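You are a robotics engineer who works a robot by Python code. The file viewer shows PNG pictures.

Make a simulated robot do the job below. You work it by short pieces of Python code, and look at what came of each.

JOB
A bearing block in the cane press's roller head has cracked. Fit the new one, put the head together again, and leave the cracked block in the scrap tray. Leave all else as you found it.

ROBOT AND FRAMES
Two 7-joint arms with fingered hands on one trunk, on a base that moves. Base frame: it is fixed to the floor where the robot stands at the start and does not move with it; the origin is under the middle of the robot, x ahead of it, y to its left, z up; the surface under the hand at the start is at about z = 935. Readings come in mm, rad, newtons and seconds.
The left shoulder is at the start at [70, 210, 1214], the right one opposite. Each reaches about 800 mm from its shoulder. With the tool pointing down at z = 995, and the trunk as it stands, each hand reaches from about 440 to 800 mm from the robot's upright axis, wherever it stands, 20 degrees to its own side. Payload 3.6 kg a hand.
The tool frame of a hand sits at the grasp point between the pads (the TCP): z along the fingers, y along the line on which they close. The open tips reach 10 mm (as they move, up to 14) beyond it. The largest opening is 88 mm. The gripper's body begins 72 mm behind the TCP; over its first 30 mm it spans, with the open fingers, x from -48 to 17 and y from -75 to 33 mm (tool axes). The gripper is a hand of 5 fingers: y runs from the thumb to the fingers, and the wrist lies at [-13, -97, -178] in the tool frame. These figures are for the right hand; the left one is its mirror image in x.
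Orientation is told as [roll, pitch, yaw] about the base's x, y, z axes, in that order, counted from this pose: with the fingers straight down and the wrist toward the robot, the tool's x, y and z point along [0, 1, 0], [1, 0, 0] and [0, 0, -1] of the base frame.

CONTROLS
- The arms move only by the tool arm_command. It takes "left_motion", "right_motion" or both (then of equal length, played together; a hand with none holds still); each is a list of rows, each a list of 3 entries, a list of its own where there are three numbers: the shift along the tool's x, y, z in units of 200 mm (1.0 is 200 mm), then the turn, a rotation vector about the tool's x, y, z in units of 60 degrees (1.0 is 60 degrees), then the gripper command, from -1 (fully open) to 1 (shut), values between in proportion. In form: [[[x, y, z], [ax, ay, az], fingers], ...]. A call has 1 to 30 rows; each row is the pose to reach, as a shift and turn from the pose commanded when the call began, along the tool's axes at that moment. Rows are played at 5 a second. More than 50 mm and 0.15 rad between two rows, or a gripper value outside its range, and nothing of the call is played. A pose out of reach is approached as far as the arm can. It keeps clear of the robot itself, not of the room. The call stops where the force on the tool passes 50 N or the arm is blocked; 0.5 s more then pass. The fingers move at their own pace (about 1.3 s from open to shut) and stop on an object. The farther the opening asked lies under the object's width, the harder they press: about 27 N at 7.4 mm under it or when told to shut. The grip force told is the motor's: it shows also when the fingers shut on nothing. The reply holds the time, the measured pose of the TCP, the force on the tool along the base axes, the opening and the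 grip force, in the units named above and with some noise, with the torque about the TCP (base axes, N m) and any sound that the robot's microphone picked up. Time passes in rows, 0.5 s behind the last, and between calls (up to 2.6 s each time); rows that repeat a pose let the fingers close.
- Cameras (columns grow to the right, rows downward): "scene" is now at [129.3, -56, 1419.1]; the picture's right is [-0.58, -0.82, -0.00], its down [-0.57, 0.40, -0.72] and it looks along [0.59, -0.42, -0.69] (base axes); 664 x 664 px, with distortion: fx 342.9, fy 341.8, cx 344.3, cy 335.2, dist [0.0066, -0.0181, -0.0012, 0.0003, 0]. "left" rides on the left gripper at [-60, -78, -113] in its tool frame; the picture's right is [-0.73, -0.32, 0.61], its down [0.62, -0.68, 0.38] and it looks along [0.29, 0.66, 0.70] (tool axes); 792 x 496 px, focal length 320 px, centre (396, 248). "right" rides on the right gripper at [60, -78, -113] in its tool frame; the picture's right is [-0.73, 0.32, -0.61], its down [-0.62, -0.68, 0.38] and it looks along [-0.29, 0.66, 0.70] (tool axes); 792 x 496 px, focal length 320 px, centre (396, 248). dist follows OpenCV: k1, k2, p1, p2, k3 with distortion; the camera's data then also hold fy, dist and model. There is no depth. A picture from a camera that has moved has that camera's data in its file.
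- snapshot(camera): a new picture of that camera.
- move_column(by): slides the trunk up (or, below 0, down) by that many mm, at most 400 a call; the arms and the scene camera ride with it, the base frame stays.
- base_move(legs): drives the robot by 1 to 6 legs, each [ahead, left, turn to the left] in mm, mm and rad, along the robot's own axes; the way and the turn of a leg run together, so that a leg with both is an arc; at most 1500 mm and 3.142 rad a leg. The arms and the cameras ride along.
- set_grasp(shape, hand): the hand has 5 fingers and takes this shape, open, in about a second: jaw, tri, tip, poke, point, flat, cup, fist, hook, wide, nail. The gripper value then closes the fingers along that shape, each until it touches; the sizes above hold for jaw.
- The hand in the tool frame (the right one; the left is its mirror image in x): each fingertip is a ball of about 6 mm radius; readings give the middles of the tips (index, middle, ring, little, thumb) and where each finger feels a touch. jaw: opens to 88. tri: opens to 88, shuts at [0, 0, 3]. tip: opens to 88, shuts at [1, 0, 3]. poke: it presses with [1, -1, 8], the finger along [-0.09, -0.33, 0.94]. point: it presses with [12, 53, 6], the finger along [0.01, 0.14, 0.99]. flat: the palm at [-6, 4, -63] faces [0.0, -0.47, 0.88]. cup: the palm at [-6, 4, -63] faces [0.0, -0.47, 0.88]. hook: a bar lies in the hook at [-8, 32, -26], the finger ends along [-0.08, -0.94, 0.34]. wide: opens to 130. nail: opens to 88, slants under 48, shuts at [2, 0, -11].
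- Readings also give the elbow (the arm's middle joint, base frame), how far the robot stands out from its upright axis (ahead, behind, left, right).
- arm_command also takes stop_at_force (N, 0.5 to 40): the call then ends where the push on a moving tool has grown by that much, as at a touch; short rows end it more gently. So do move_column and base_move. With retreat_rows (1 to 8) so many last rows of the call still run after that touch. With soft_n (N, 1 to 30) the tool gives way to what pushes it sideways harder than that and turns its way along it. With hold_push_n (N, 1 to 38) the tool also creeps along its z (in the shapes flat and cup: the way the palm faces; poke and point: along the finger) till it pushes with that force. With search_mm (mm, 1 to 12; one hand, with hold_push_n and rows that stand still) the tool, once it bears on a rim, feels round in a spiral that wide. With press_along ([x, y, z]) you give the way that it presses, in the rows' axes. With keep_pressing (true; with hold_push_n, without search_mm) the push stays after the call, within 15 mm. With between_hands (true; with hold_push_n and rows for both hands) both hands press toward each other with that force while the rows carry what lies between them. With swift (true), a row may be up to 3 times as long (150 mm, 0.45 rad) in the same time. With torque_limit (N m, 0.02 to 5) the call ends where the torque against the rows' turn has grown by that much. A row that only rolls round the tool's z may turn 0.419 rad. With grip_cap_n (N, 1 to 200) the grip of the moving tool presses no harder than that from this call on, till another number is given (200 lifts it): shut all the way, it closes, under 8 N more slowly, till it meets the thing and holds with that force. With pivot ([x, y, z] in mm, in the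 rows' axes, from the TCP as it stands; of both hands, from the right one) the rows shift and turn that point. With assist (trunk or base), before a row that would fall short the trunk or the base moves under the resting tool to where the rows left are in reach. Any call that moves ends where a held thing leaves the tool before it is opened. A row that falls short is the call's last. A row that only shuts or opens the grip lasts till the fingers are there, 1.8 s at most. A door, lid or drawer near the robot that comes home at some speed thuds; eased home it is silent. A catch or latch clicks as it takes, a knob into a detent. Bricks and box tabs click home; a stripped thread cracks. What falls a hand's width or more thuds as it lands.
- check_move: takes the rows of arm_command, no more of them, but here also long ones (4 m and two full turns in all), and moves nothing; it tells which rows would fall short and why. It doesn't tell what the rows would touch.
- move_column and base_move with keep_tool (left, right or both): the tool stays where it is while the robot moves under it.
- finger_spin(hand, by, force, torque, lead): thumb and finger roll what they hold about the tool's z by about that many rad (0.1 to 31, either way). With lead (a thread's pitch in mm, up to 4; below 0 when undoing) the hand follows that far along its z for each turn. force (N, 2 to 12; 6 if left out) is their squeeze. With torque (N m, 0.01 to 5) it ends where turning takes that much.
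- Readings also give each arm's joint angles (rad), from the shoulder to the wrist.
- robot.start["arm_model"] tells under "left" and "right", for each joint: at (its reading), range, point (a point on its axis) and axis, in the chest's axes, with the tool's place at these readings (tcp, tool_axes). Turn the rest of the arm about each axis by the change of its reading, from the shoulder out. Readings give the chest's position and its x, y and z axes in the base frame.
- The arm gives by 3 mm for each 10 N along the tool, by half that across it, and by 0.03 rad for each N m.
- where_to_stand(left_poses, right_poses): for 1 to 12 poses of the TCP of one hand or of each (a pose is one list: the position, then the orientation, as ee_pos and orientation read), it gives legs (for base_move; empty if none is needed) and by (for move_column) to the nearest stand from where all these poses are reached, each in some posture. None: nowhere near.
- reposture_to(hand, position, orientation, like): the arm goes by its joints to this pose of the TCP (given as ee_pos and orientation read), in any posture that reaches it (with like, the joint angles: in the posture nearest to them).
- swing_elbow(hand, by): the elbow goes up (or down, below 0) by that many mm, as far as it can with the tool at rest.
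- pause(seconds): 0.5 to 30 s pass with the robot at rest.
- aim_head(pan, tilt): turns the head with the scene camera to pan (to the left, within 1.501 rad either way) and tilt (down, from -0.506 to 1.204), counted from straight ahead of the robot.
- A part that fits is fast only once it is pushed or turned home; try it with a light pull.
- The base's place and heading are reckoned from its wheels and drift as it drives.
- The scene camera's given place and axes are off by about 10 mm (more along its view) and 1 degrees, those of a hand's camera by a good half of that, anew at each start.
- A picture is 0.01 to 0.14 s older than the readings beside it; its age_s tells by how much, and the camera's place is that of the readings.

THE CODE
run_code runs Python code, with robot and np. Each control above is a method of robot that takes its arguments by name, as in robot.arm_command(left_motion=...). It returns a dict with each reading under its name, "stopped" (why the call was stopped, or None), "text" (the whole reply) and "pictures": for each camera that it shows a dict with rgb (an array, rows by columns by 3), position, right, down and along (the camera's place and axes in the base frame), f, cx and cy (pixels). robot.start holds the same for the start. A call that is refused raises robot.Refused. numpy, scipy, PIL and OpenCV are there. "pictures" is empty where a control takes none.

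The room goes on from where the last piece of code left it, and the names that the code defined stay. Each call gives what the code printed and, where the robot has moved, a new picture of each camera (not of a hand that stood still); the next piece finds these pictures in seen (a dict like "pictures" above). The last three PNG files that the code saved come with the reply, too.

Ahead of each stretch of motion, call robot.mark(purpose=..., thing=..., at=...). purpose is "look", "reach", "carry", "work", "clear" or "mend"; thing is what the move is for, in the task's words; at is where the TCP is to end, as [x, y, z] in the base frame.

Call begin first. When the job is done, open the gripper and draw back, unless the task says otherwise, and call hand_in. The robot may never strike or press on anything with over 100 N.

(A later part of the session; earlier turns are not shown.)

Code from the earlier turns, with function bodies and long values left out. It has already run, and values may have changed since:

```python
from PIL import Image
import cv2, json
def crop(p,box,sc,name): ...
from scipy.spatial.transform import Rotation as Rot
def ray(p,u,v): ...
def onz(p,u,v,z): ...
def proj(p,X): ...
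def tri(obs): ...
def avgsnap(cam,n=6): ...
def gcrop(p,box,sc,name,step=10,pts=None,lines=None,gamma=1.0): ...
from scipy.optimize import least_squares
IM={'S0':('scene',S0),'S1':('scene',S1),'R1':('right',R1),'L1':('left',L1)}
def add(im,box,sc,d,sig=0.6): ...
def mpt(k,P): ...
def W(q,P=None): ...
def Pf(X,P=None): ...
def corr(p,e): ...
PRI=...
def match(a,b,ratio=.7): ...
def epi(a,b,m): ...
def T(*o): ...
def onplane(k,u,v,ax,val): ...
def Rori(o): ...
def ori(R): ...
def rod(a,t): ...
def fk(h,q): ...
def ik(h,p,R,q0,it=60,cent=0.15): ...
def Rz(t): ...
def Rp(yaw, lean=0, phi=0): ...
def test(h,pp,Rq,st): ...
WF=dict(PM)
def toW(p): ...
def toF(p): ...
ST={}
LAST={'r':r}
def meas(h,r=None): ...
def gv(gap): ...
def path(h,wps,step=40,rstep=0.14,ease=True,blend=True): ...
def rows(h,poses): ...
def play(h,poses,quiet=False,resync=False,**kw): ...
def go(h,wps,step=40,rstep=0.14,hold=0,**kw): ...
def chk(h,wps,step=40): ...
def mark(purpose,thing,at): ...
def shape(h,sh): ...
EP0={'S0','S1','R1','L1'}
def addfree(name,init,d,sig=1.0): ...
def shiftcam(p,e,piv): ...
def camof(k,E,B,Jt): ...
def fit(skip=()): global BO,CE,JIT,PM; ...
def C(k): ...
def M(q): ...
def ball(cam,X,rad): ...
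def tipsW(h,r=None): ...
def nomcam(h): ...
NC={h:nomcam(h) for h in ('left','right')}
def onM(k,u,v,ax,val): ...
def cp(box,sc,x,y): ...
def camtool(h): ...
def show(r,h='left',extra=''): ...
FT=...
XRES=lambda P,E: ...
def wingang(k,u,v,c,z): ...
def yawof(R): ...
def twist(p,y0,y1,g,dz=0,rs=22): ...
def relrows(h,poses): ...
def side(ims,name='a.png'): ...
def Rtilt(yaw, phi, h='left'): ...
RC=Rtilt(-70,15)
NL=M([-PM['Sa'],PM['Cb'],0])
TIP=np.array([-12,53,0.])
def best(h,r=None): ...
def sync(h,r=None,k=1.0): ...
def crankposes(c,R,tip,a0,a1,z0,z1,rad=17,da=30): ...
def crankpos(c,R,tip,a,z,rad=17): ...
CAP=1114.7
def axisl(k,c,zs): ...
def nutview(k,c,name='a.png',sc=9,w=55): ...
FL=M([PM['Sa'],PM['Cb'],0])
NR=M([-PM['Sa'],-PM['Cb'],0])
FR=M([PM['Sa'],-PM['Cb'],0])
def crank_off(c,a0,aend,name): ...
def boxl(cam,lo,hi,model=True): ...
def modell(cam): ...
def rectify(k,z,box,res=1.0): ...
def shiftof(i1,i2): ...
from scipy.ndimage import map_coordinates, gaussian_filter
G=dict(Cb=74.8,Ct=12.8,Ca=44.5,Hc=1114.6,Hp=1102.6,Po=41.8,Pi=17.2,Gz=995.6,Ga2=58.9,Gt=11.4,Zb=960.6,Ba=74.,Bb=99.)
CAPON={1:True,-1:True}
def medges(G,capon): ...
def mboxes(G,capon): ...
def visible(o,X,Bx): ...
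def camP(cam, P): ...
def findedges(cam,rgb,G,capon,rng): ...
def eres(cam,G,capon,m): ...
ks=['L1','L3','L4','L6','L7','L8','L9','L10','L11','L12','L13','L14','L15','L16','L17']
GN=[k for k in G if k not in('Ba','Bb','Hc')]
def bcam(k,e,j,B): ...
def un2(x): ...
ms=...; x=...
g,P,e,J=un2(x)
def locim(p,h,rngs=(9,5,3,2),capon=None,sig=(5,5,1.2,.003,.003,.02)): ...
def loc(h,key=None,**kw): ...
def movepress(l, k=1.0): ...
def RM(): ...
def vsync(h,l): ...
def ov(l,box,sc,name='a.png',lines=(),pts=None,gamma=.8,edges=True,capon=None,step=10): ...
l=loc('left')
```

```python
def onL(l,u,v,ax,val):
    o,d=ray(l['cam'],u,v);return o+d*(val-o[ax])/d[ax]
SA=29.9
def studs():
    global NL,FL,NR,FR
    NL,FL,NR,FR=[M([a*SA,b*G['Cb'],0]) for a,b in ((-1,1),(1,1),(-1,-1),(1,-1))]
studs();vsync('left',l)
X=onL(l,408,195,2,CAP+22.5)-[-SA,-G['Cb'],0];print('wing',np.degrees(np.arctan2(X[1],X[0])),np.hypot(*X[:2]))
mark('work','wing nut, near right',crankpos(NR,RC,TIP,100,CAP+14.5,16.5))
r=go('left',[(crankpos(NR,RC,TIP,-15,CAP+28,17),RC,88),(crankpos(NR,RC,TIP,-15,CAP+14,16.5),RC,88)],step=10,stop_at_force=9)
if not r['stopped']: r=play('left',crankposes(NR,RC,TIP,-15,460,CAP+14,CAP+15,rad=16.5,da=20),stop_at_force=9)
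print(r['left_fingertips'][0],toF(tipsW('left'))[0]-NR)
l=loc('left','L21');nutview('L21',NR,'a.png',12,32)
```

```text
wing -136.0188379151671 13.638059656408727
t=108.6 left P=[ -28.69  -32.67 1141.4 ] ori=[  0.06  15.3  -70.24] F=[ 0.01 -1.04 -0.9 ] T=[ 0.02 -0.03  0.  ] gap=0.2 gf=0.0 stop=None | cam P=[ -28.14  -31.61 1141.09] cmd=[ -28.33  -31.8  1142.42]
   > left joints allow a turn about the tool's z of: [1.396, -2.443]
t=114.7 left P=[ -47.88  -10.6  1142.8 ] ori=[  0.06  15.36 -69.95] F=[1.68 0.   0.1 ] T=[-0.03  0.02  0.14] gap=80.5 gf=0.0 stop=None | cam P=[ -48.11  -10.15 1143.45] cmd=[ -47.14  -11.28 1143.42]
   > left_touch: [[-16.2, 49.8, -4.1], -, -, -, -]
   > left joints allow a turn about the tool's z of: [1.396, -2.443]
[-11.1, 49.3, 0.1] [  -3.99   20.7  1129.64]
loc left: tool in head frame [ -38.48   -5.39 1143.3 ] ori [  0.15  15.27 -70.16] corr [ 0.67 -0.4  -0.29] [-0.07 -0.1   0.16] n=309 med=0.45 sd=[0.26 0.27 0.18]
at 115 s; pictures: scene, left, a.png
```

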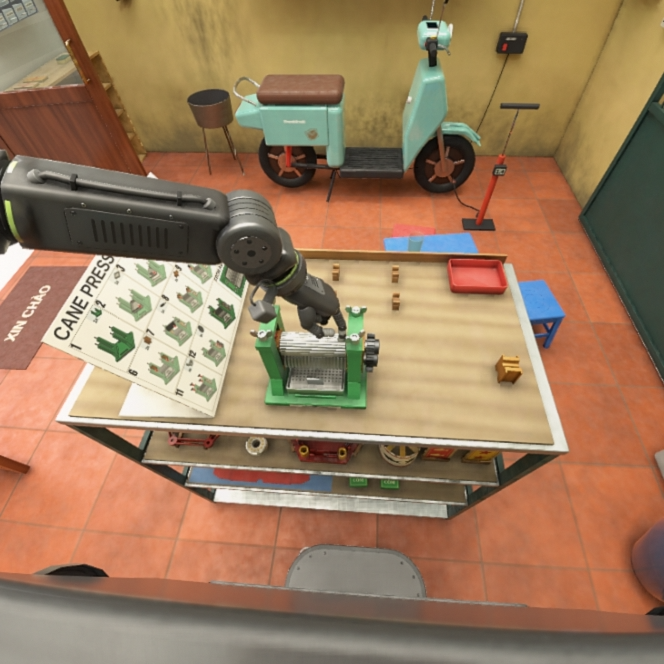

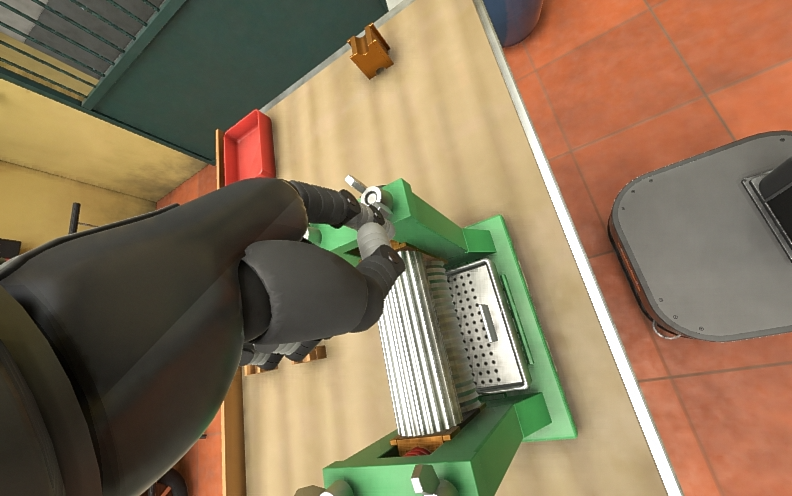

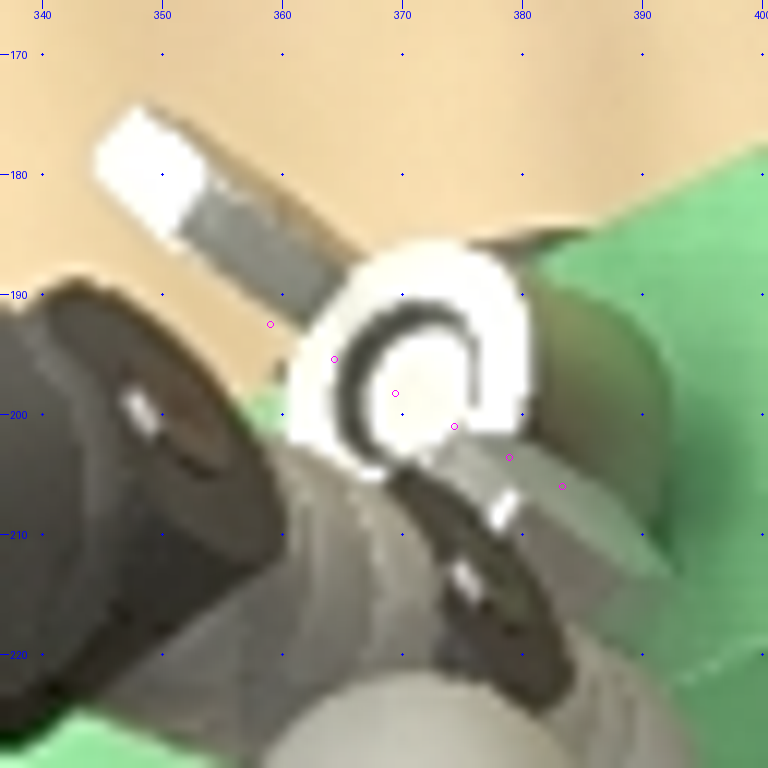

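```python
mark('reach','wing nut, far right',crankpos(FR,RC,TIP,200,CAP+11.5,16))
r=go('left',[(crankpos(NR,RC,TIP,80,CAP+28,19),RC,88),(crankpos(FR,RC,TIP,180,CAP+26,19),RC,88),(crankpos(FR,RC,TIP,200,CAP+12,16),RC,88)],step=14)
mark('work','wing nut, far right',crankpos(FR,RC,TIP,1700,CAP+15.5,16))
ps=crankposes(FR,RC,TIP,200,1700,CAP+12,CAP+16,rad=16,da=25)
r=play('left',ps[:30],stop_at_force=12)
tp=toF(tipsW('left'))[0]-FR;print(r['left_fingertips'][0],tp,np.degrees(np.arctan2(tp[1],tp[0]))%360,950%360)
if not r['stopped']: r=play('left',ps[30:],stop_at_force=10)
tp=toF(tipsW('left'))[0]-FR;print(r['left_fingertips'][0],tp,np.degrees(np.arctan2(tp[1],tp[0]))%360,1700%360)
l=loc('left','L22');nutview('L22',FR,'a.png',12,32)
```

```text
t=116.7 left P=[  -0.32  -32.57 1140.5 ] ori=[  0.    15.47 -70.3 ] F=[ 0.64  0.62 -0.4 ] T=[ 0.02 -0.   -0.01] gap=80.5 gf=0.0 stop=None | cam P=[   1.45  -32.9  1141.33] cmd=[   0.49  -32.53 1140.42]
   > left joints allow a turn about the tool's z of: [1.222, -2.269]
t=125.7 left P=[   2.58  -40.15 1142.4 ] ori=[  0.06  15.3  -70.35] F=[-1.32  0.53 -0.6 ] T=[ 0.01 -0.01 -0.07] gap=0.3 gf=0.0 stop=None | cam P=[   4.55  -37.5  1141.26] cmd=[   5.24  -39.31 1142.42]
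   > left_touch: [[-7.6, 57.5, -1.4], -, -, -, -]
   > left joints allow a turn about the tool's z of: [1.047, -2.269]
[-13.7, 54.9, -1.5] [ -14.15  -15.73 1129.35] 228.0323279396971 230
t=135.1 left P=[  11.62  -42.23 1144.4 ] ori=[  0.11  15.3  -70.18] F=[-0.18  0.57  0.1 ] T=[ 0.02 -0.03 -0.02] gap=80.5 gf=0.1 stop=None | cam P=[  12.38  -39.33 1144.92] cmd=[  12.75  -42.81 1144.42]
   > left joints allow a turn about the tool's z of: [1.047, -2.269]
[-11.2, 52.8, 0.7] [  -3.47  -14.5  1129.77] 256.53410241841107 260
loc left: tool in head frame [  21.59  -37.33 1144.53] ori [ -0.02  15.29 -70.42] corr [ 1.07 -2.23 -0.27] [-0.17  0.14 -0.03] n=250 med=0.26 sd=[0.4  0.37 0.42]
at 135 s; pictures: scene, left, a.png
```

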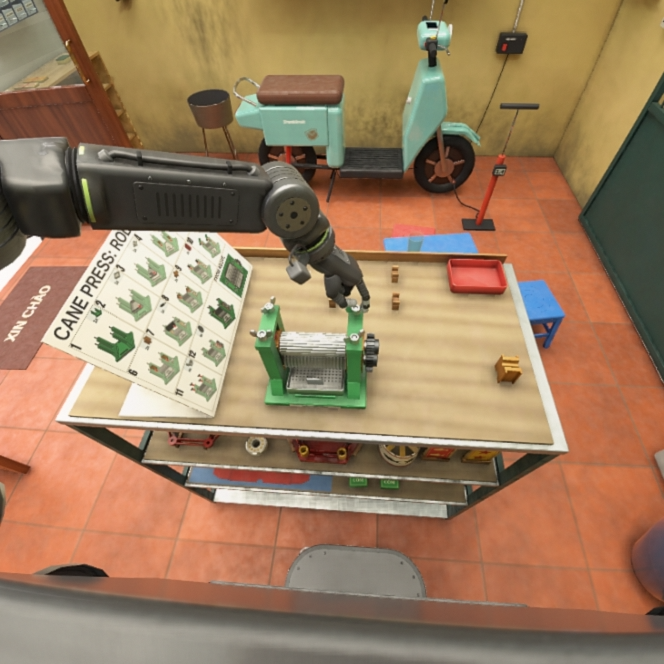

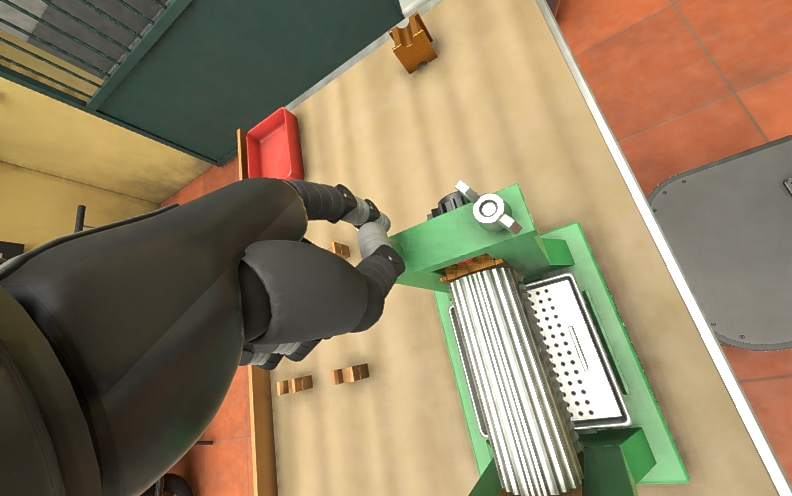

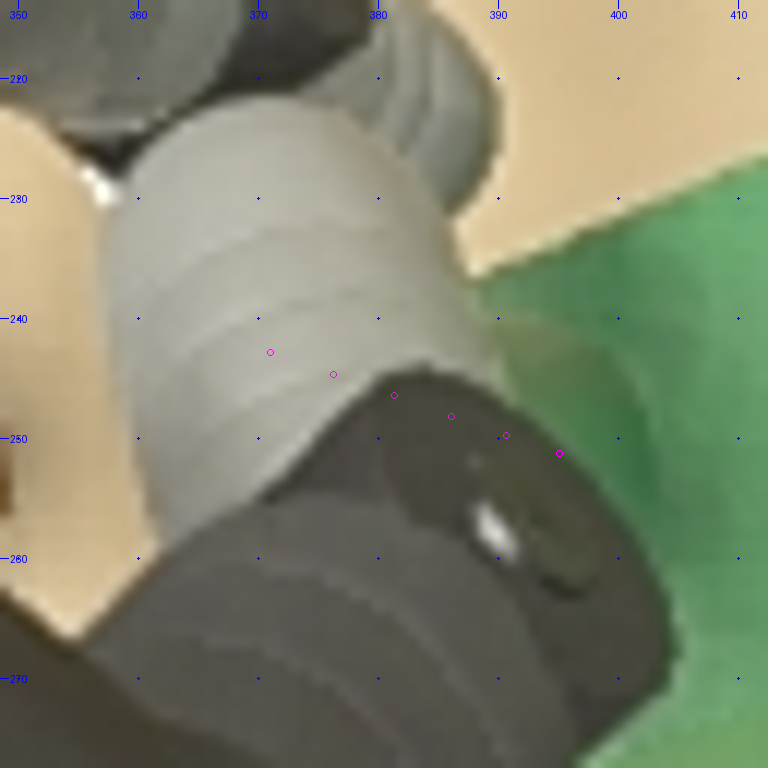

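```python
mark('reach','wing nut, far left',[FL[0],FL[1],1130])
p=ST['left']['p']
r=go('left',[(p+[0,0,24],RC,88),(np.array([FL[0],FL[1],1162]),Rp(-42),88)],step=35)
shape('left','tri')
l=loc('left','L23')
side([nutview('L23',FL,None,6,45),nutview('L23',NL,None,6,45),nutview('L23',FR,None,6,45)])
```

```text
t=137.3 left P=[  20.62   72.   1162.9 ] ori=[  0.17   0.06 -42.22] F=[-0.35  0.1   0.5 ] T=[ 0.01 -0.01 -0.01] gap=80.5 gf=0.1 stop=None | cam P=[  22.08   72.88 1161.96] cmd=[  20.57   70.13 1162.  ]
   > left joints allow a turn about the tool's z of: [1.745, -2.443]
[[-6.4, 47.3, 3.0], [6.8, 45.9, 3.5], [20.2, -6.8, -48.3], [30.3, -7.9, -52.7], [-1.2, -46.9, 2.0]] 81.1
loc left: tool in head frame [  29.88   75.64 1161.66] ori [  0.21   0.08 -42.26] corr [-1.25 -2.66 -0.56] [ 0.12 -0.04  0.24] n=310 med=0.45 sd=[0.21 0.24 0.2 ]
at 138 s; pictures: scene, left, a.png
```

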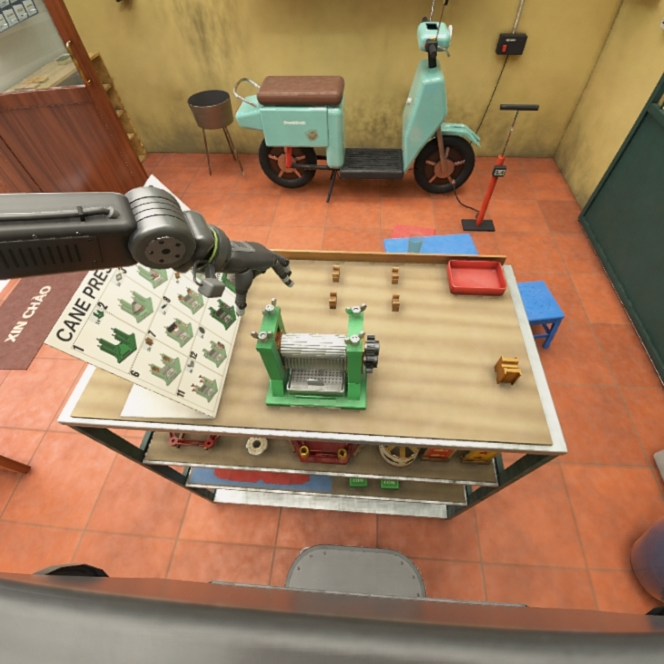

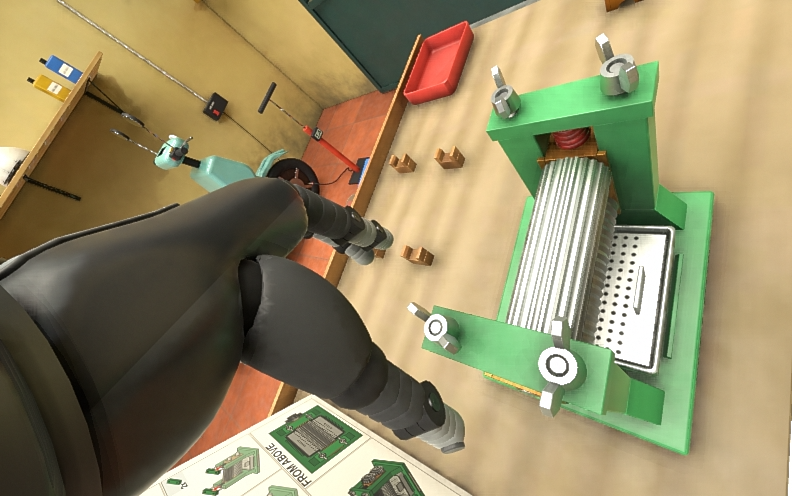

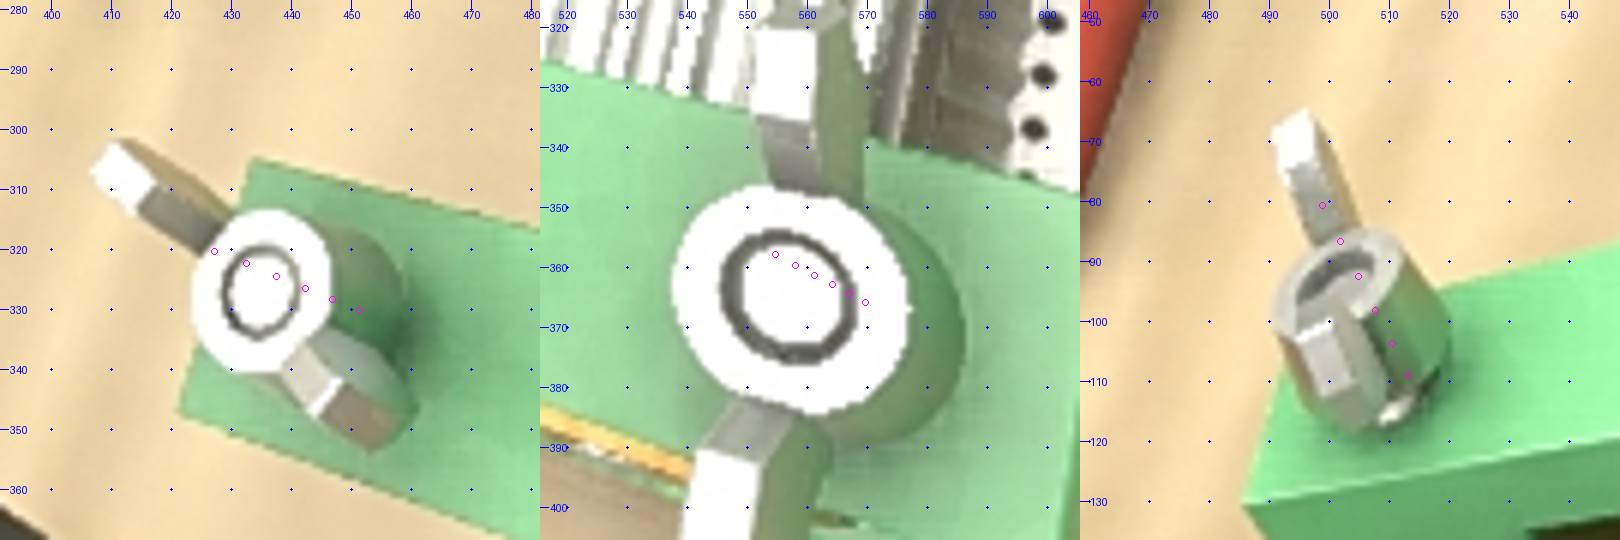

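```python
def circ(c,r,n=24,ax=2):
    t=np.linspace(0,2*np.pi,n+1)
    if ax==2: return np.stack([c[0]+r*np.cos(t),c[1]+r*np.sin(t),c[2]+0*t],1)
    return np.stack([c[0]+r*np.cos(t),c[1]+0*t,c[2]+r*np.sin(t)],1)
def nutlines(c,rise,ang):
    z=CAP+rise;u=np.array([np.cos(np.radians(ang)),np.sin(np.radians(ang)),0]);n=np.array([-u[1],u[0],0]);c0=np.array([c[0],c[1],z])
    L=[circ(c0+[0,0,11],7.5),circ([c[0],c[1],CAP+14],2.8)]
    for sg in (1,-1):
        L.append([c0+sg*u*r_+n*w+[0,0,19] for r_,w in ((11.5,2),(16,2),(16,-2),(11.5,-2),(11.5,2))])
    return L
def nv(l,c,rise,ang,sc=8,w=34):
    u,v=proj(l['cam'],[c[0],c[1],CAP+14])[0];return ov(l,(u-w,v-w,u+w,v+w),sc,None,lines=nutlines(c,rise,ang),edges=False)
cFL,cNL,cFR,cNR=(SA,G['Cb']),(-SA,G['Cb']),(SA,-G['Cb']),(-SA,-G['Cb'])
def wa(l,c,u,v,rise=4.2):
    X=onL(l,u,v,2,CAP+19+rise)[:2]-c;return round(np.degrees(np.arctan2(X[1],X[0])),1),round(np.hypot(*X),1)
print(wa(l,cFL,411.5,308.3),wa(l,cFL,445.5,344.5),wa(l,cNL,556.5,327.5),wa(l,cNL,546,398),wa(l,cFR,494,70),wa(l,cFR,499,106))
side([nv(l,cFL,4.2,-28),nv(l,cNL,4.2,96,6,45),nv(l,cFR,4.2,110)])
```

```text
(np.float64(-26.1), np.float64(13.0)) (np.float64(156.1), np.float64(15.4)) (np.float64(-86.9), np.float64(13.7)) (np.float64(92.8), np.float64(12.5)) (np.float64(-65.7), np.float64(14.9)) (np.float64(106.5), np.float64(17.7))
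at 138 s; pictures: a.png
```

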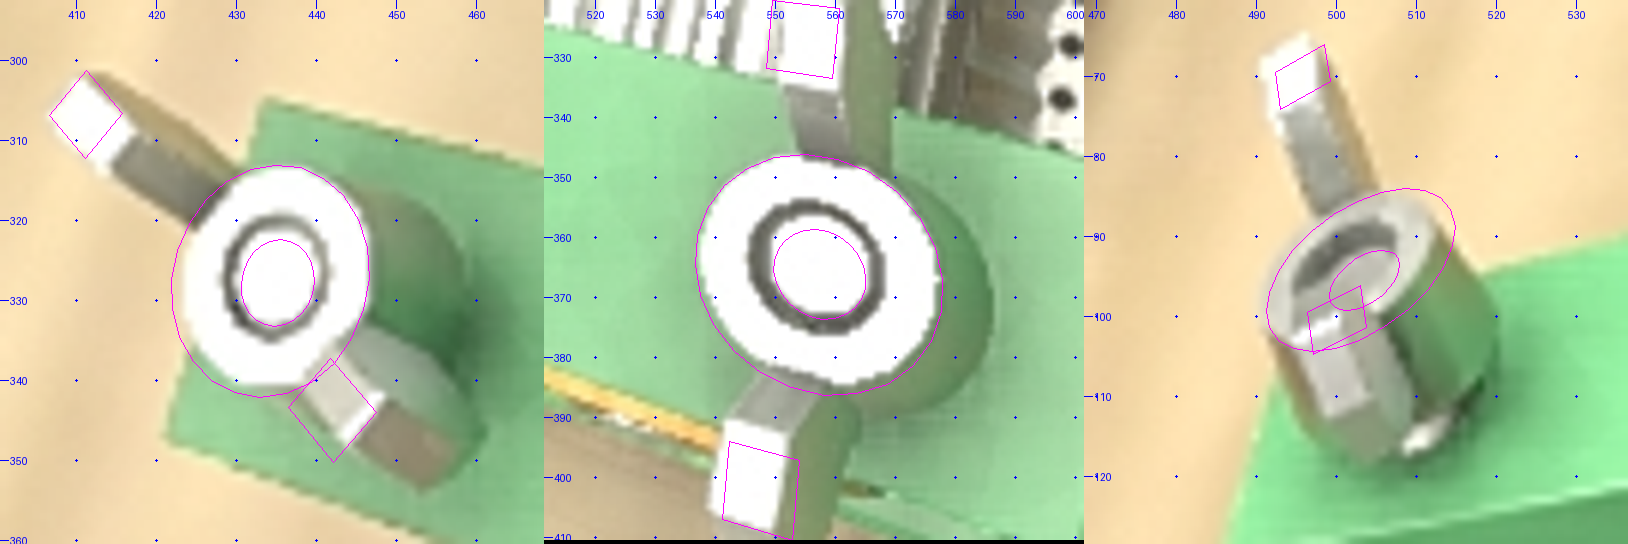

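```python
vsync('left',l)
def Rm(yaw): return RM()@Rp(yaw)
def at(c,z): return M([c[0],c[1],z])
ZG=CAP+4.2+10.7
r=go('left',[(at(cFL,1150),Rm(-116),36),(at(cFL,ZG),Rm(-116),32)],step=14,quiet=True)
mark('work','wing nut, far left',at(cFL,ZG+20))
r=play('left',[(at(cFL,ZG),Rm(-116),0)],grip_cap_n=10);print(r['left_fingertips'])
r=go('left',[(at(cFL,ZG+1),Rm(-50),0)],rstep=.14,torque_limit=.4)
r=go('left',[(at(cFL,ZG+20),Rm(-45),0)],step=3,stop_at_force=7);print(r['left_fingertips'])
l=loc('left','L24');gcrop(l['rgb'],(330,240,490,390),7,'a.png',gamma=.8)
```

```text
t=144.0 left P=[  21.97   69.39 1130.5 ] ori=[  -0.23   -0.29 -115.73] F=[ 2.15  0.15 -0.2 ] T=[-0.04 -0.01  0.01] gap=7.1 gf=9.6 stop=None | cam P=[  21.4    69.16 1129.01] cmd=[  20.57   70.13 1129.6 ]
   > left_mean force: [0.67, 0.02, 0.49]
   > left_touch: [[-5.0, 3.5, 4.0], [4.0, 4.5, 7.1], -, -, [-0.7, -7.9, 3.0]]
   > right_mean force: [0.0, 0.1, -0.04]
   > left joints allow a turn about the tool's z of: [0.524, -1.047]
[[-7.3, 6.7, 3.3], [6.7, 7.4, 3.1], [21.6, -6.5, -50.9], [31.6, -5.7, -55.3], [-0.1, -11.6, 2.6]]
t=146.7 left P=[  20.13   70.59 1131.  ] ori=[ -0.06  -0.23 -49.78] F=[ 3.4   0.86 -1.2 ] T=[-0.01  0.01  0.01] gap=6.2 gf=10.4 stop=None | cam P=[  20.63   70.29 1130.18] cmd=[  20.57   70.13 1130.6 ]
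   > left_touch: [[-4.7, 4.2, 4.1], [2.7, 7.6, 7.1], -, -, [-0.3, -7.9, 2.7]]
   > left joints allow a turn about the tool's z of: [0.0, 0.0]
t=148.5 left P=[  19.43   69.11 1142.5 ] ori=[ -0.34   0.   -46.8 ] F=[0.32 0.31 0.6 ] T=[0.01 0.   0.01] gap=4.4 gf=8.4 stop=stopped in row 7 (left hand): the held thing left the tool; the commanded pose is now the measured one | cam P=[  20.24   71.12 1141.8 ] cmd=[  19.84   70.12 1142.15]
   > left joints allow a turn about the tool's z of: [0.0, 0.0]
   > stopped in row 7 (left hand): the held thing left the tool; the commanded pose is now the measured one
[[-6.8, 2.6, 1.8], [6.8, 1.8, 0.5], [21.2, -3.9, -55.3], [31.3, -4.2, -59.2], [-1.7, -1.9, -1.1]]
loc left: tool in head frame [  31.18   72.97 1141.59] ori [ -0.45   0.22 -47.24] corr [ 2.21 -2.34  0.25] [-0.03  0.28 -0.2 ] n=334 med=0.39 sd=[0.31 0.2  0.19]
at 148 s; pictures: scene, left, a.png
```

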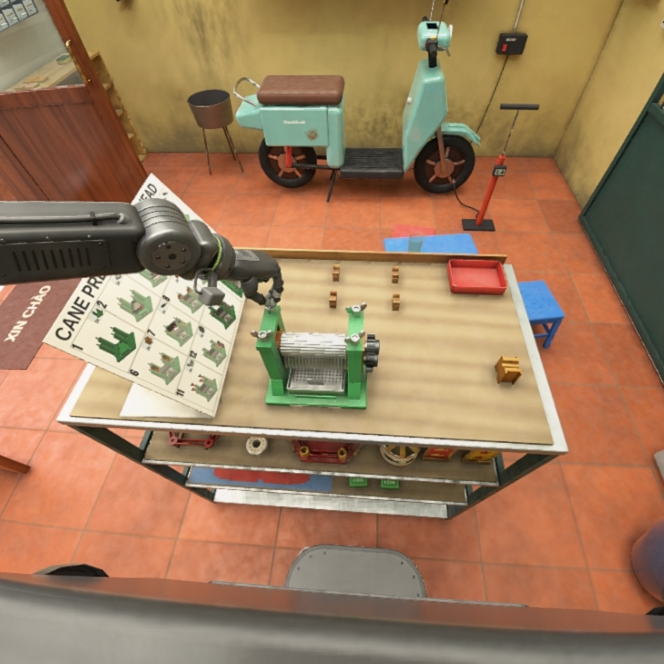

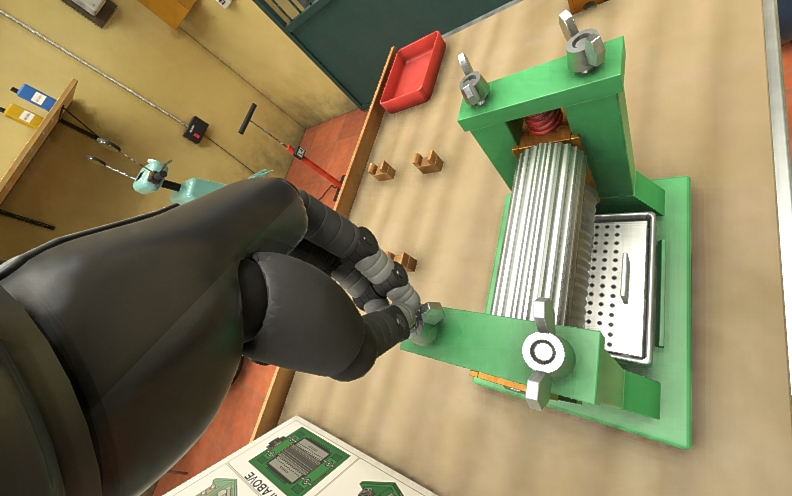

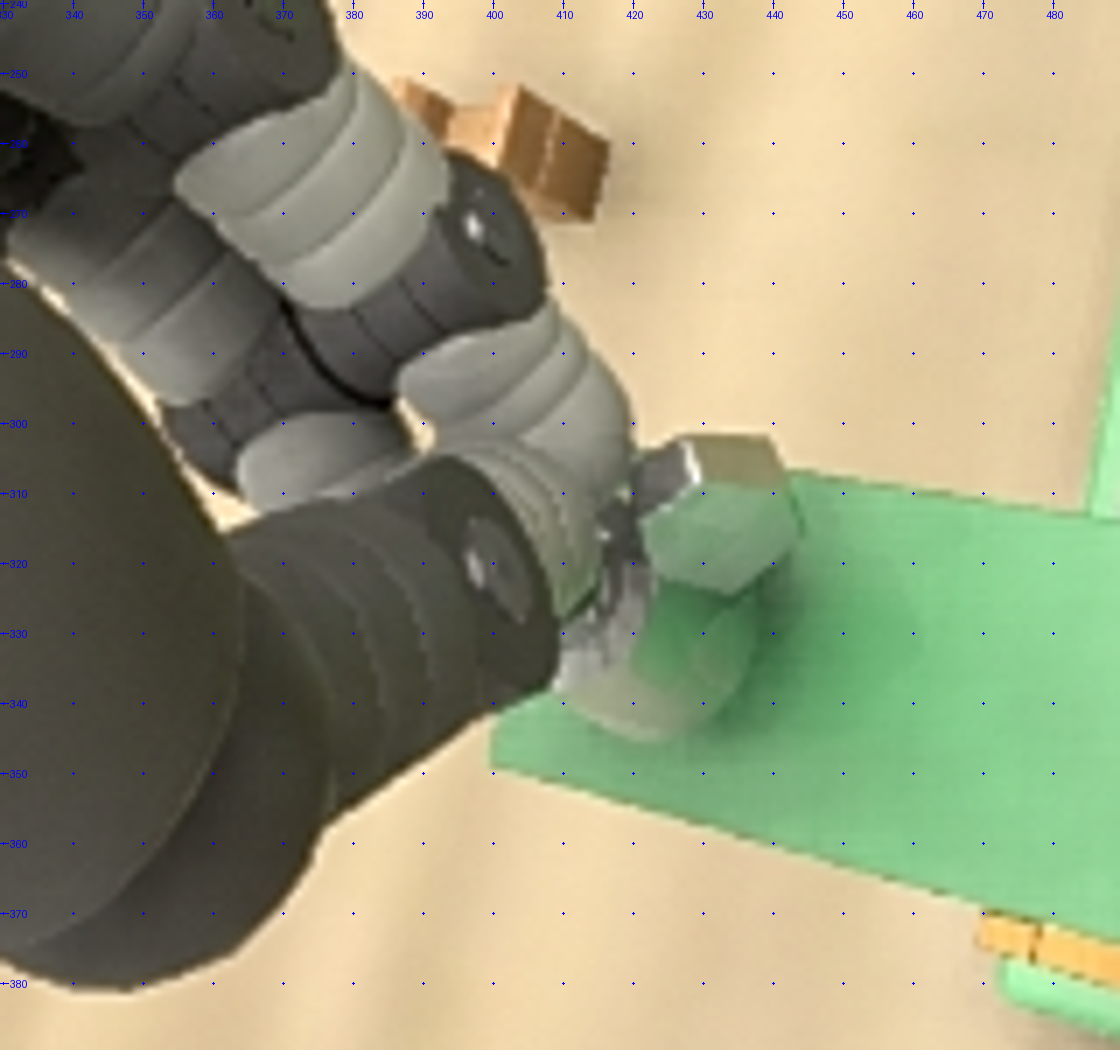

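```python
print(r['left_joint angles'],r['left_elbow'])
vsync('left',l)
mark('mend','wing nut, far left',at(cFL,CAP+12.5))
r=play('left',[(ST['left']['p'],ST['left']['R'],32)],quiet=True)
r=go('left',[(at(cFL,CAP+12.5),Rm(-50),32)],step=8)
l=loc('left','L25')
side([nv(l,cFL,4.2,40,10),nv(l,cNL,4.2,93,7,48)])
```

```text
[1.81, 0.951, -2.135, 1.911, 1.468, -0.536, 0.182] [410.1, 212.5, 1430.6]
t=150.6 left P=[  19.29   69.91 1129.1 ] ori=[  0.34  -0.52 -49.61] F=[ 0.48  0.15 -1.  ] T=[-0.04  0.01 -0.01] gap=31.3 gf=0.2 stop=None | cam P=[  18.85   72.24 1128.14] cmd=[  20.57   70.13 1127.2 ]
   > left joints allow a turn about the tool's z of: [0.0, 0.0]
loc left: tool in head frame [  28.47   75.66 1127.89] ori [  0.38  -0.55 -49.76] corr [ 0.03 -1.24 -0.45] [-0.14 -0.1   0.21] n=371 med=0.58 sd=[0.2  0.19 0.21]
at 151 s; pictures: scene, left, a.png
```

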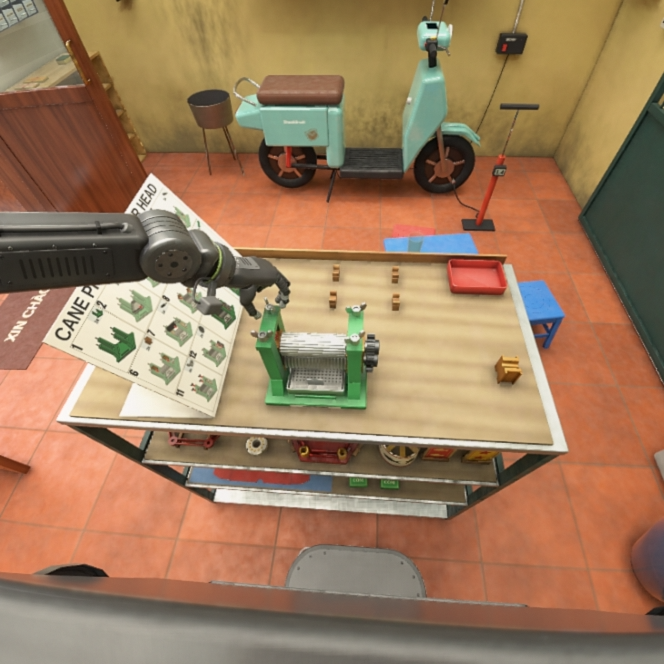

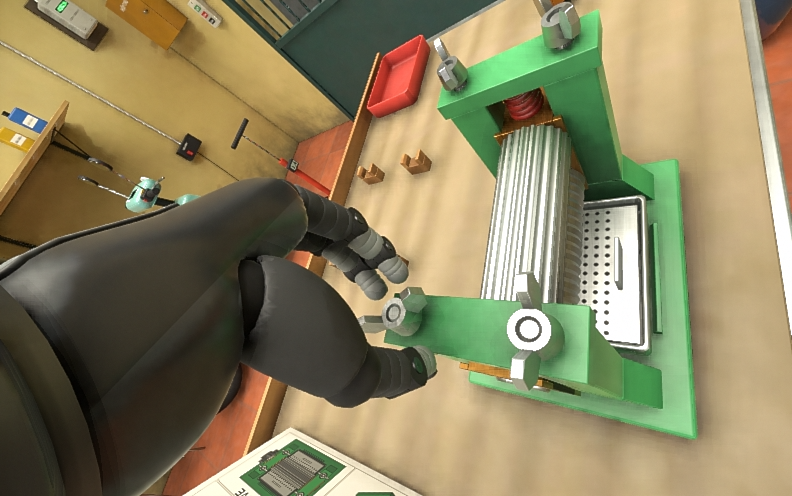

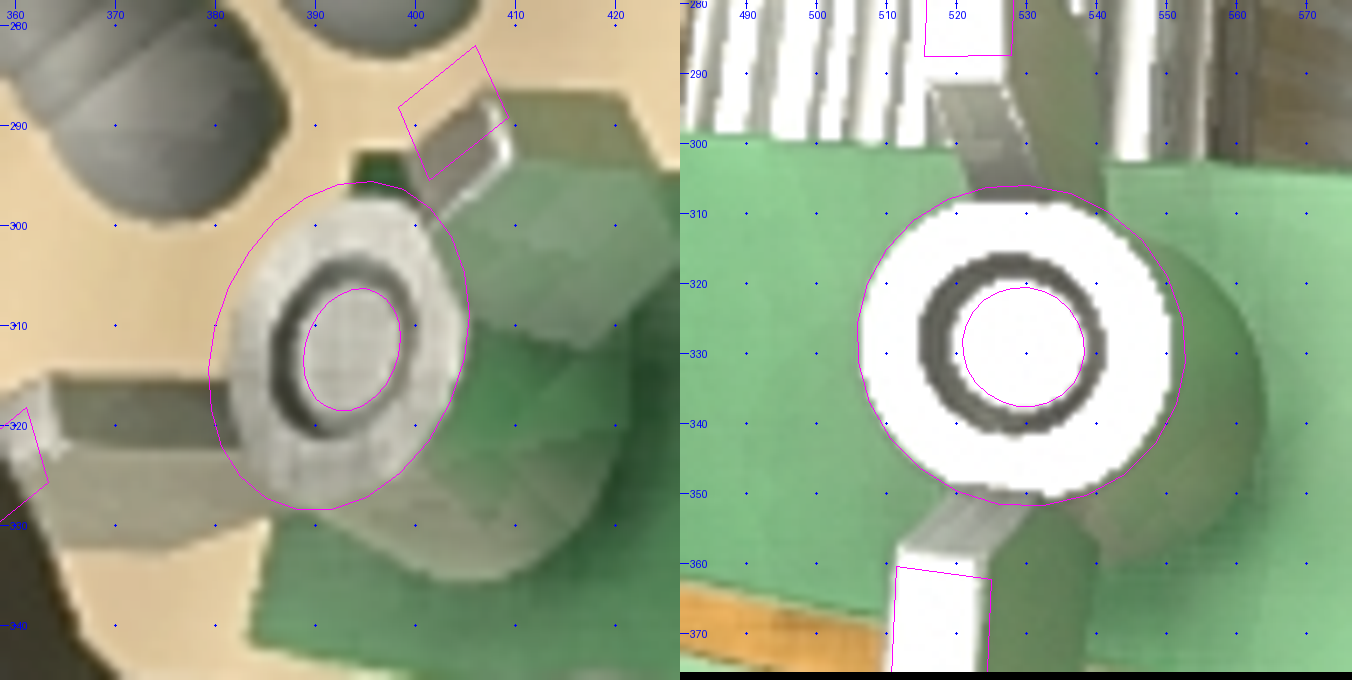

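```python
vsync('left',l)
def twistM(c,z,y0,y1,g,dz=0,rs=20):
    n=int(np.ceil(abs(y1-y0)/rs))+1; w=np.ones(n);w[0]=w[-1]=.5;ts=np.cumsum(w)/w.sum()
    return [(at(c,z+dz*t),Rm(y0+(y1-y0)*t),g) for t in ts]
print(robot.check_move(left_motion=rows('left',twistM(cFL,CAP+12.5,-50,70,0)))['text'][:200])
mark('work','wing nut, far left',at(cFL,CAP+35))
r=play('left',[(at(cFL,CAP+12.3),Rm(-50),0)],grip_cap_n=12);print(r['left_fingertips'])
r=play('left',twistM(cFL,CAP+12.3,-50,65,0,dz=.5),torque_limit=.4)
r=play('left',[(ST['left']['p'],ST['left']['R'],46)],quiet=True)
r=play('left',twistM(cFL,CAP+12.8,65,-115,46),quiet=True)
l=loc('left','L26');vsync('left',l)
side([nv(l,cFL,4.2,-25,10)])
```

```text
every row is in reach
left fingertips at the last pose, as now bent (base frame): [[578.0, -110.0, 1124.0], [567.0, -100.0, 1124.0], [540.0, -114.0, 1173.0], [532.0, -110.0, 1179.0], [546.0, -141.0, 1
t=151.4 left P=[  18.49   69.13 1127.5 ] ori=[ -0.4    0.11 -49.73] F=[0.1  0.03 0.1 ] T=[ 0.03 -0.01  0.01] gap=12.1 gf=0.1 stop=None | cam P=[  18.88   71.03 1127.07] cmd=[  20.57   70.13 1127.  ]
   > left_touch: [-, -, -, -, [0.0, -8.0, 3.8]]
   > left joints allow a turn about the tool's z of: [0.0, 0.0]
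[[-6.5, 13.3, 3.9], [7.9, 12.6, 3.1], [20.0, -5.3, -46.2], [29.9, -7.0, -52.0], [0.1, -13.3, 3.3]]
t=153.6 left P=[  20.51   69.03 1128.4 ] ori=[-0.11  0.11 65.32] F=[ 3.43 -2.91 -0.5 ] T=[-0.03 -0.03 -0.04] gap=5.6 gf=11.8 stop=None | cam P=[  19.28   71.21 1128.37] cmd=[  20.57   70.13 1127.5 ]
   > left_touch: [[-4.7, 5.9, 3.9], [4.9, 7.9, 3.9], -, -, [-1.3, -6.1, 3.5]]
   > left joints allow a turn about the tool's z of: [1.745, -0.698]
loc left: tool in head frame [  29.37   73.34 1127.95] ori [  -0.2    -0.15 -114.84] corr [-0.46 -1.33  0.45] [0.19 0.   0.12] n=322 med=0.25 sd=[0.19 0.14 0.19]
at 159 s; pictures: scene, left, a.png
```

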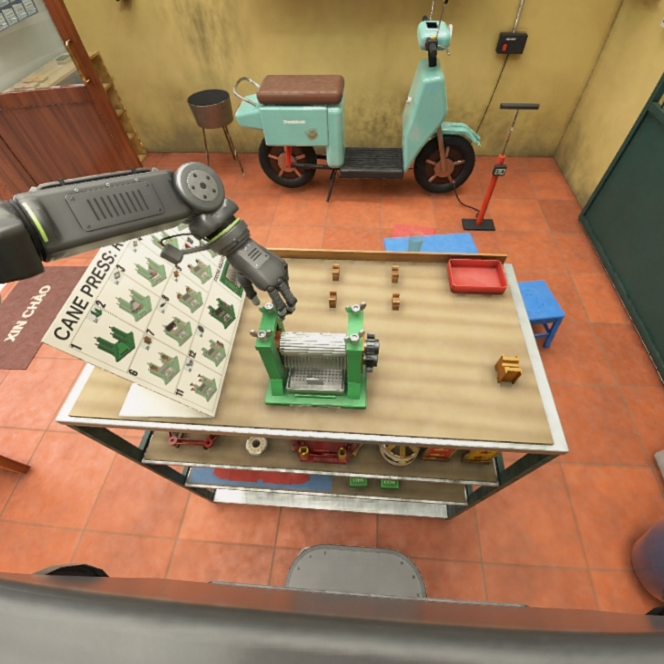

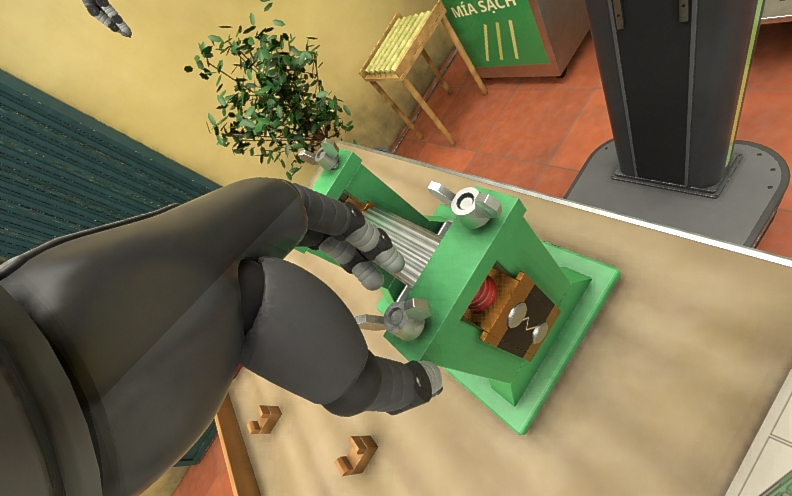

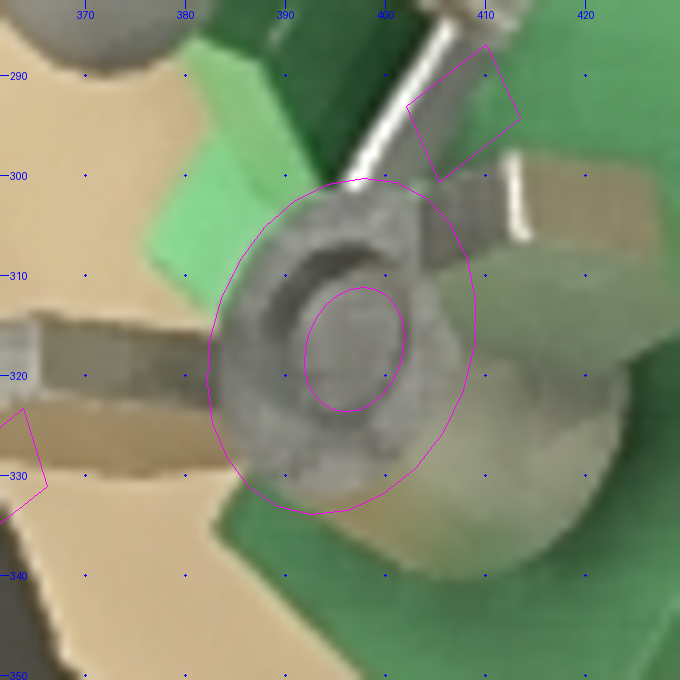

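```python
def grip(h,g,cap=None,quiet=False):
    kw={} if cap is None else dict(grip_cap_n=cap)
    r=play(h,[(ST[h]['p'].copy(),ST[h]['R'].copy(),g)],quiet=quiet,**kw)
    if not quiet: print(r[h+'_fingertips'])
    return r
print(wa(l,cFL,408.5,303.5),wa(l,cFL,362,318))
r=go('left',[(at(cFL,CAP+12.5),Rm(-133),34)],quiet=True)
r=grip('left',0,12)
r=play('left',twistM(cFL,CAP+12.5,-133,-45,0,dz=1.2),torque_limit=.4)
r=go('left',[(at(cFL,CAP+17),None,0)],step=1.5,stop_at_force=4,hold=2);print(r['left_fingertips'])
l=loc('left','L27');side([nv(l,cFL,4.2,45,10)])
```

```text
(np.float64(137.0), np.float64(12.9)) (np.float64(-48.1), np.float64(12.6))
t=162.5 left P=[  20.57   70.83 1126.5 ] ori=[  -0.17    0.17 -133.09] F=[-0.8  -0.46  1.9 ] T=[ 0.   -0.01  0.  ] gap=7.2 gf=9.6 stop=None | cam P=[  19.07   71.26 1127.6 ] cmd=[  20.57   70.13 1127.2 ]
   > left_mean force: [-0.74, -0.01, 0.39]
   > left_touch: [[-4.5, 5.0, 4.2], [5.0, 6.6, 4.5], -, -, [-0.4, -8.2, 3.0]]
   > right_mean force: [0.18, -0.05, -0.22]
   > left joints allow a turn about the tool's z of: [0.175, -1.396]
[[-7.2, 6.6, 3.6], [7.4, 9.4, 3.0], [20.9, -6.0, -51.0], [30.5, -7.1, -55.9], [0.0, -12.4, 1.8]]
t=164.4 left P=[  20.49   71.44 1127.9 ] ori=[  0.11   0.23 -44.97] F=[-0.02 -0.95 -0.4 ] T=[-0.04  0.06 -0.01] gap=6.3 gf=12.1 stop=None | cam P=[  20.09   71.   1128.19] cmd=[  20.57   70.13 1128.4 ]
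   > left_touch: [[-6.3, 4.7, 4.2], [6.0, 5.5, 4.8], -, -, [-0.2, -6.9, 3.4]]
   > left joints allow a turn about the tool's z of: [0.0, 0.0]
t=165.8 left P=[  20.58   71.47 1128.1 ] ori=[  0.11   0.23 -44.97] F=[-0.58 -0.81 -1.4 ] T=[-0.01  0.02 -0.08] gap=6.2 gf=12.0 stop=stopped in row 4 (left hand): the force on the tool changed by as much as was asked; the commanded pose now lies on the row's line, as far along as the tool got | cam P=[  20.25   71.1  1128.4 ] cmd=[  20.42   71.29 1128.25]
   > left_touch: [[-6.0, 4.9, 4.3], [4.7, 6.0, 6.1], -, -, [-0.8, -7.0, 4.0]]
   > left joints allow a turn about the tool's z of: [0.0, 0.0]
   > stopped in row 4 (left hand): the force on the tool changed by as much as was asked; the commanded pose now lies on the row's line, as far along as the tool got
[[-7.2, 6.6, 3.6], [7.7, 8.8, 3.2], [20.3, -3.4, -56.0], [31.3, -4.2, -58.7], [0.1, -10.9, 1.9]]
loc left: tool in head frame [  29.9    74.52 1127.75] ori [  0.17   0.26 -45.05] corr [ 0.14 -1.43 -0.77] [-0.02 -0.08  0.19] n=301 med=0.44 sd=[0.16 0.18 0.18]
at 166 s; pictures: scene, left, a.png
```

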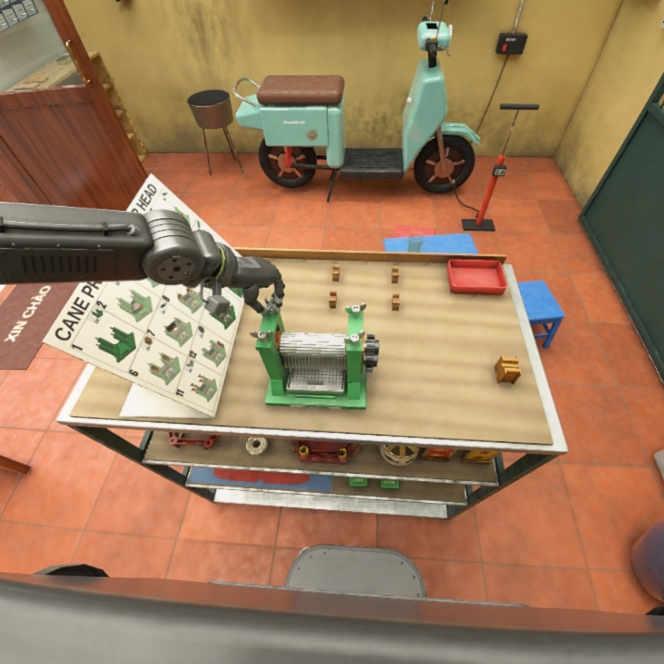

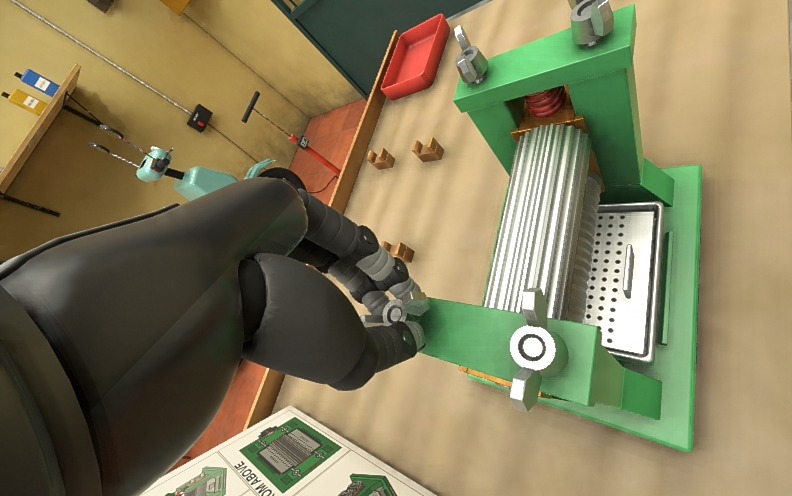

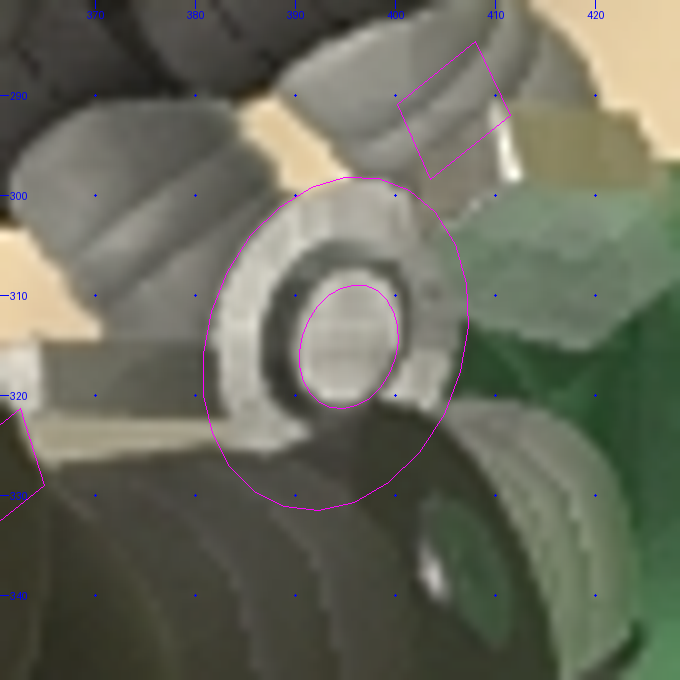

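```python
vsync('left',l)
r=play('left',twistM(cFL,CAP+14,-45,55,0,dz=2.0)+[(at(cFL,CAP+16),Rm(55),0)]*2,torque_limit=.4,grip_cap_n=14);print(r['left_fingertips'])
l=loc('left','L28');side([nv(l,cFL,4.2,145,10)])
```

```text
t=167.7 left P=[  19.56   69.05 1129.8 ] ori=[-0.34  0.4  55.01] F=[ 0.77 -2.8  -8.4 ] T=[-0.08  0.02 -0.05] gap=4.5 gf=14.4 stop=None | cam P=[  20.53   70.39 1129.63] cmd=[  20.57   70.13 1130.7 ]
   > left_mean force: [-0.41, -0.53, -7.2]
   > left_touch: [[-6.4, 3.3, 2.7], [6.2, 5.9, 6.9], -, -, [-1.2, -7.5, 2.8]]
   > right_mean force: [-0.2, -0.23, -0.12]
   > left joints allow a turn about the tool's z of: [1.571, -0.873]
[[-10.5, 5.5, 3.0], [9.3, 8.9, 4.2], [20.3, -3.4, -56.0], [31.3, -4.2, -58.7], [-1.4, -11.3, 2.1]]
loc left: tool in head frame [  29.38   74.12 1129.82] ori [-0.18  0.42 54.87] corr [-0.39 -1.2  -0.11] [ 0.18 -0.01  0.06] n=158 med=0.24 sd=[0.36 0.52 0.24]
at 168 s; pictures: scene, left, a.png
```

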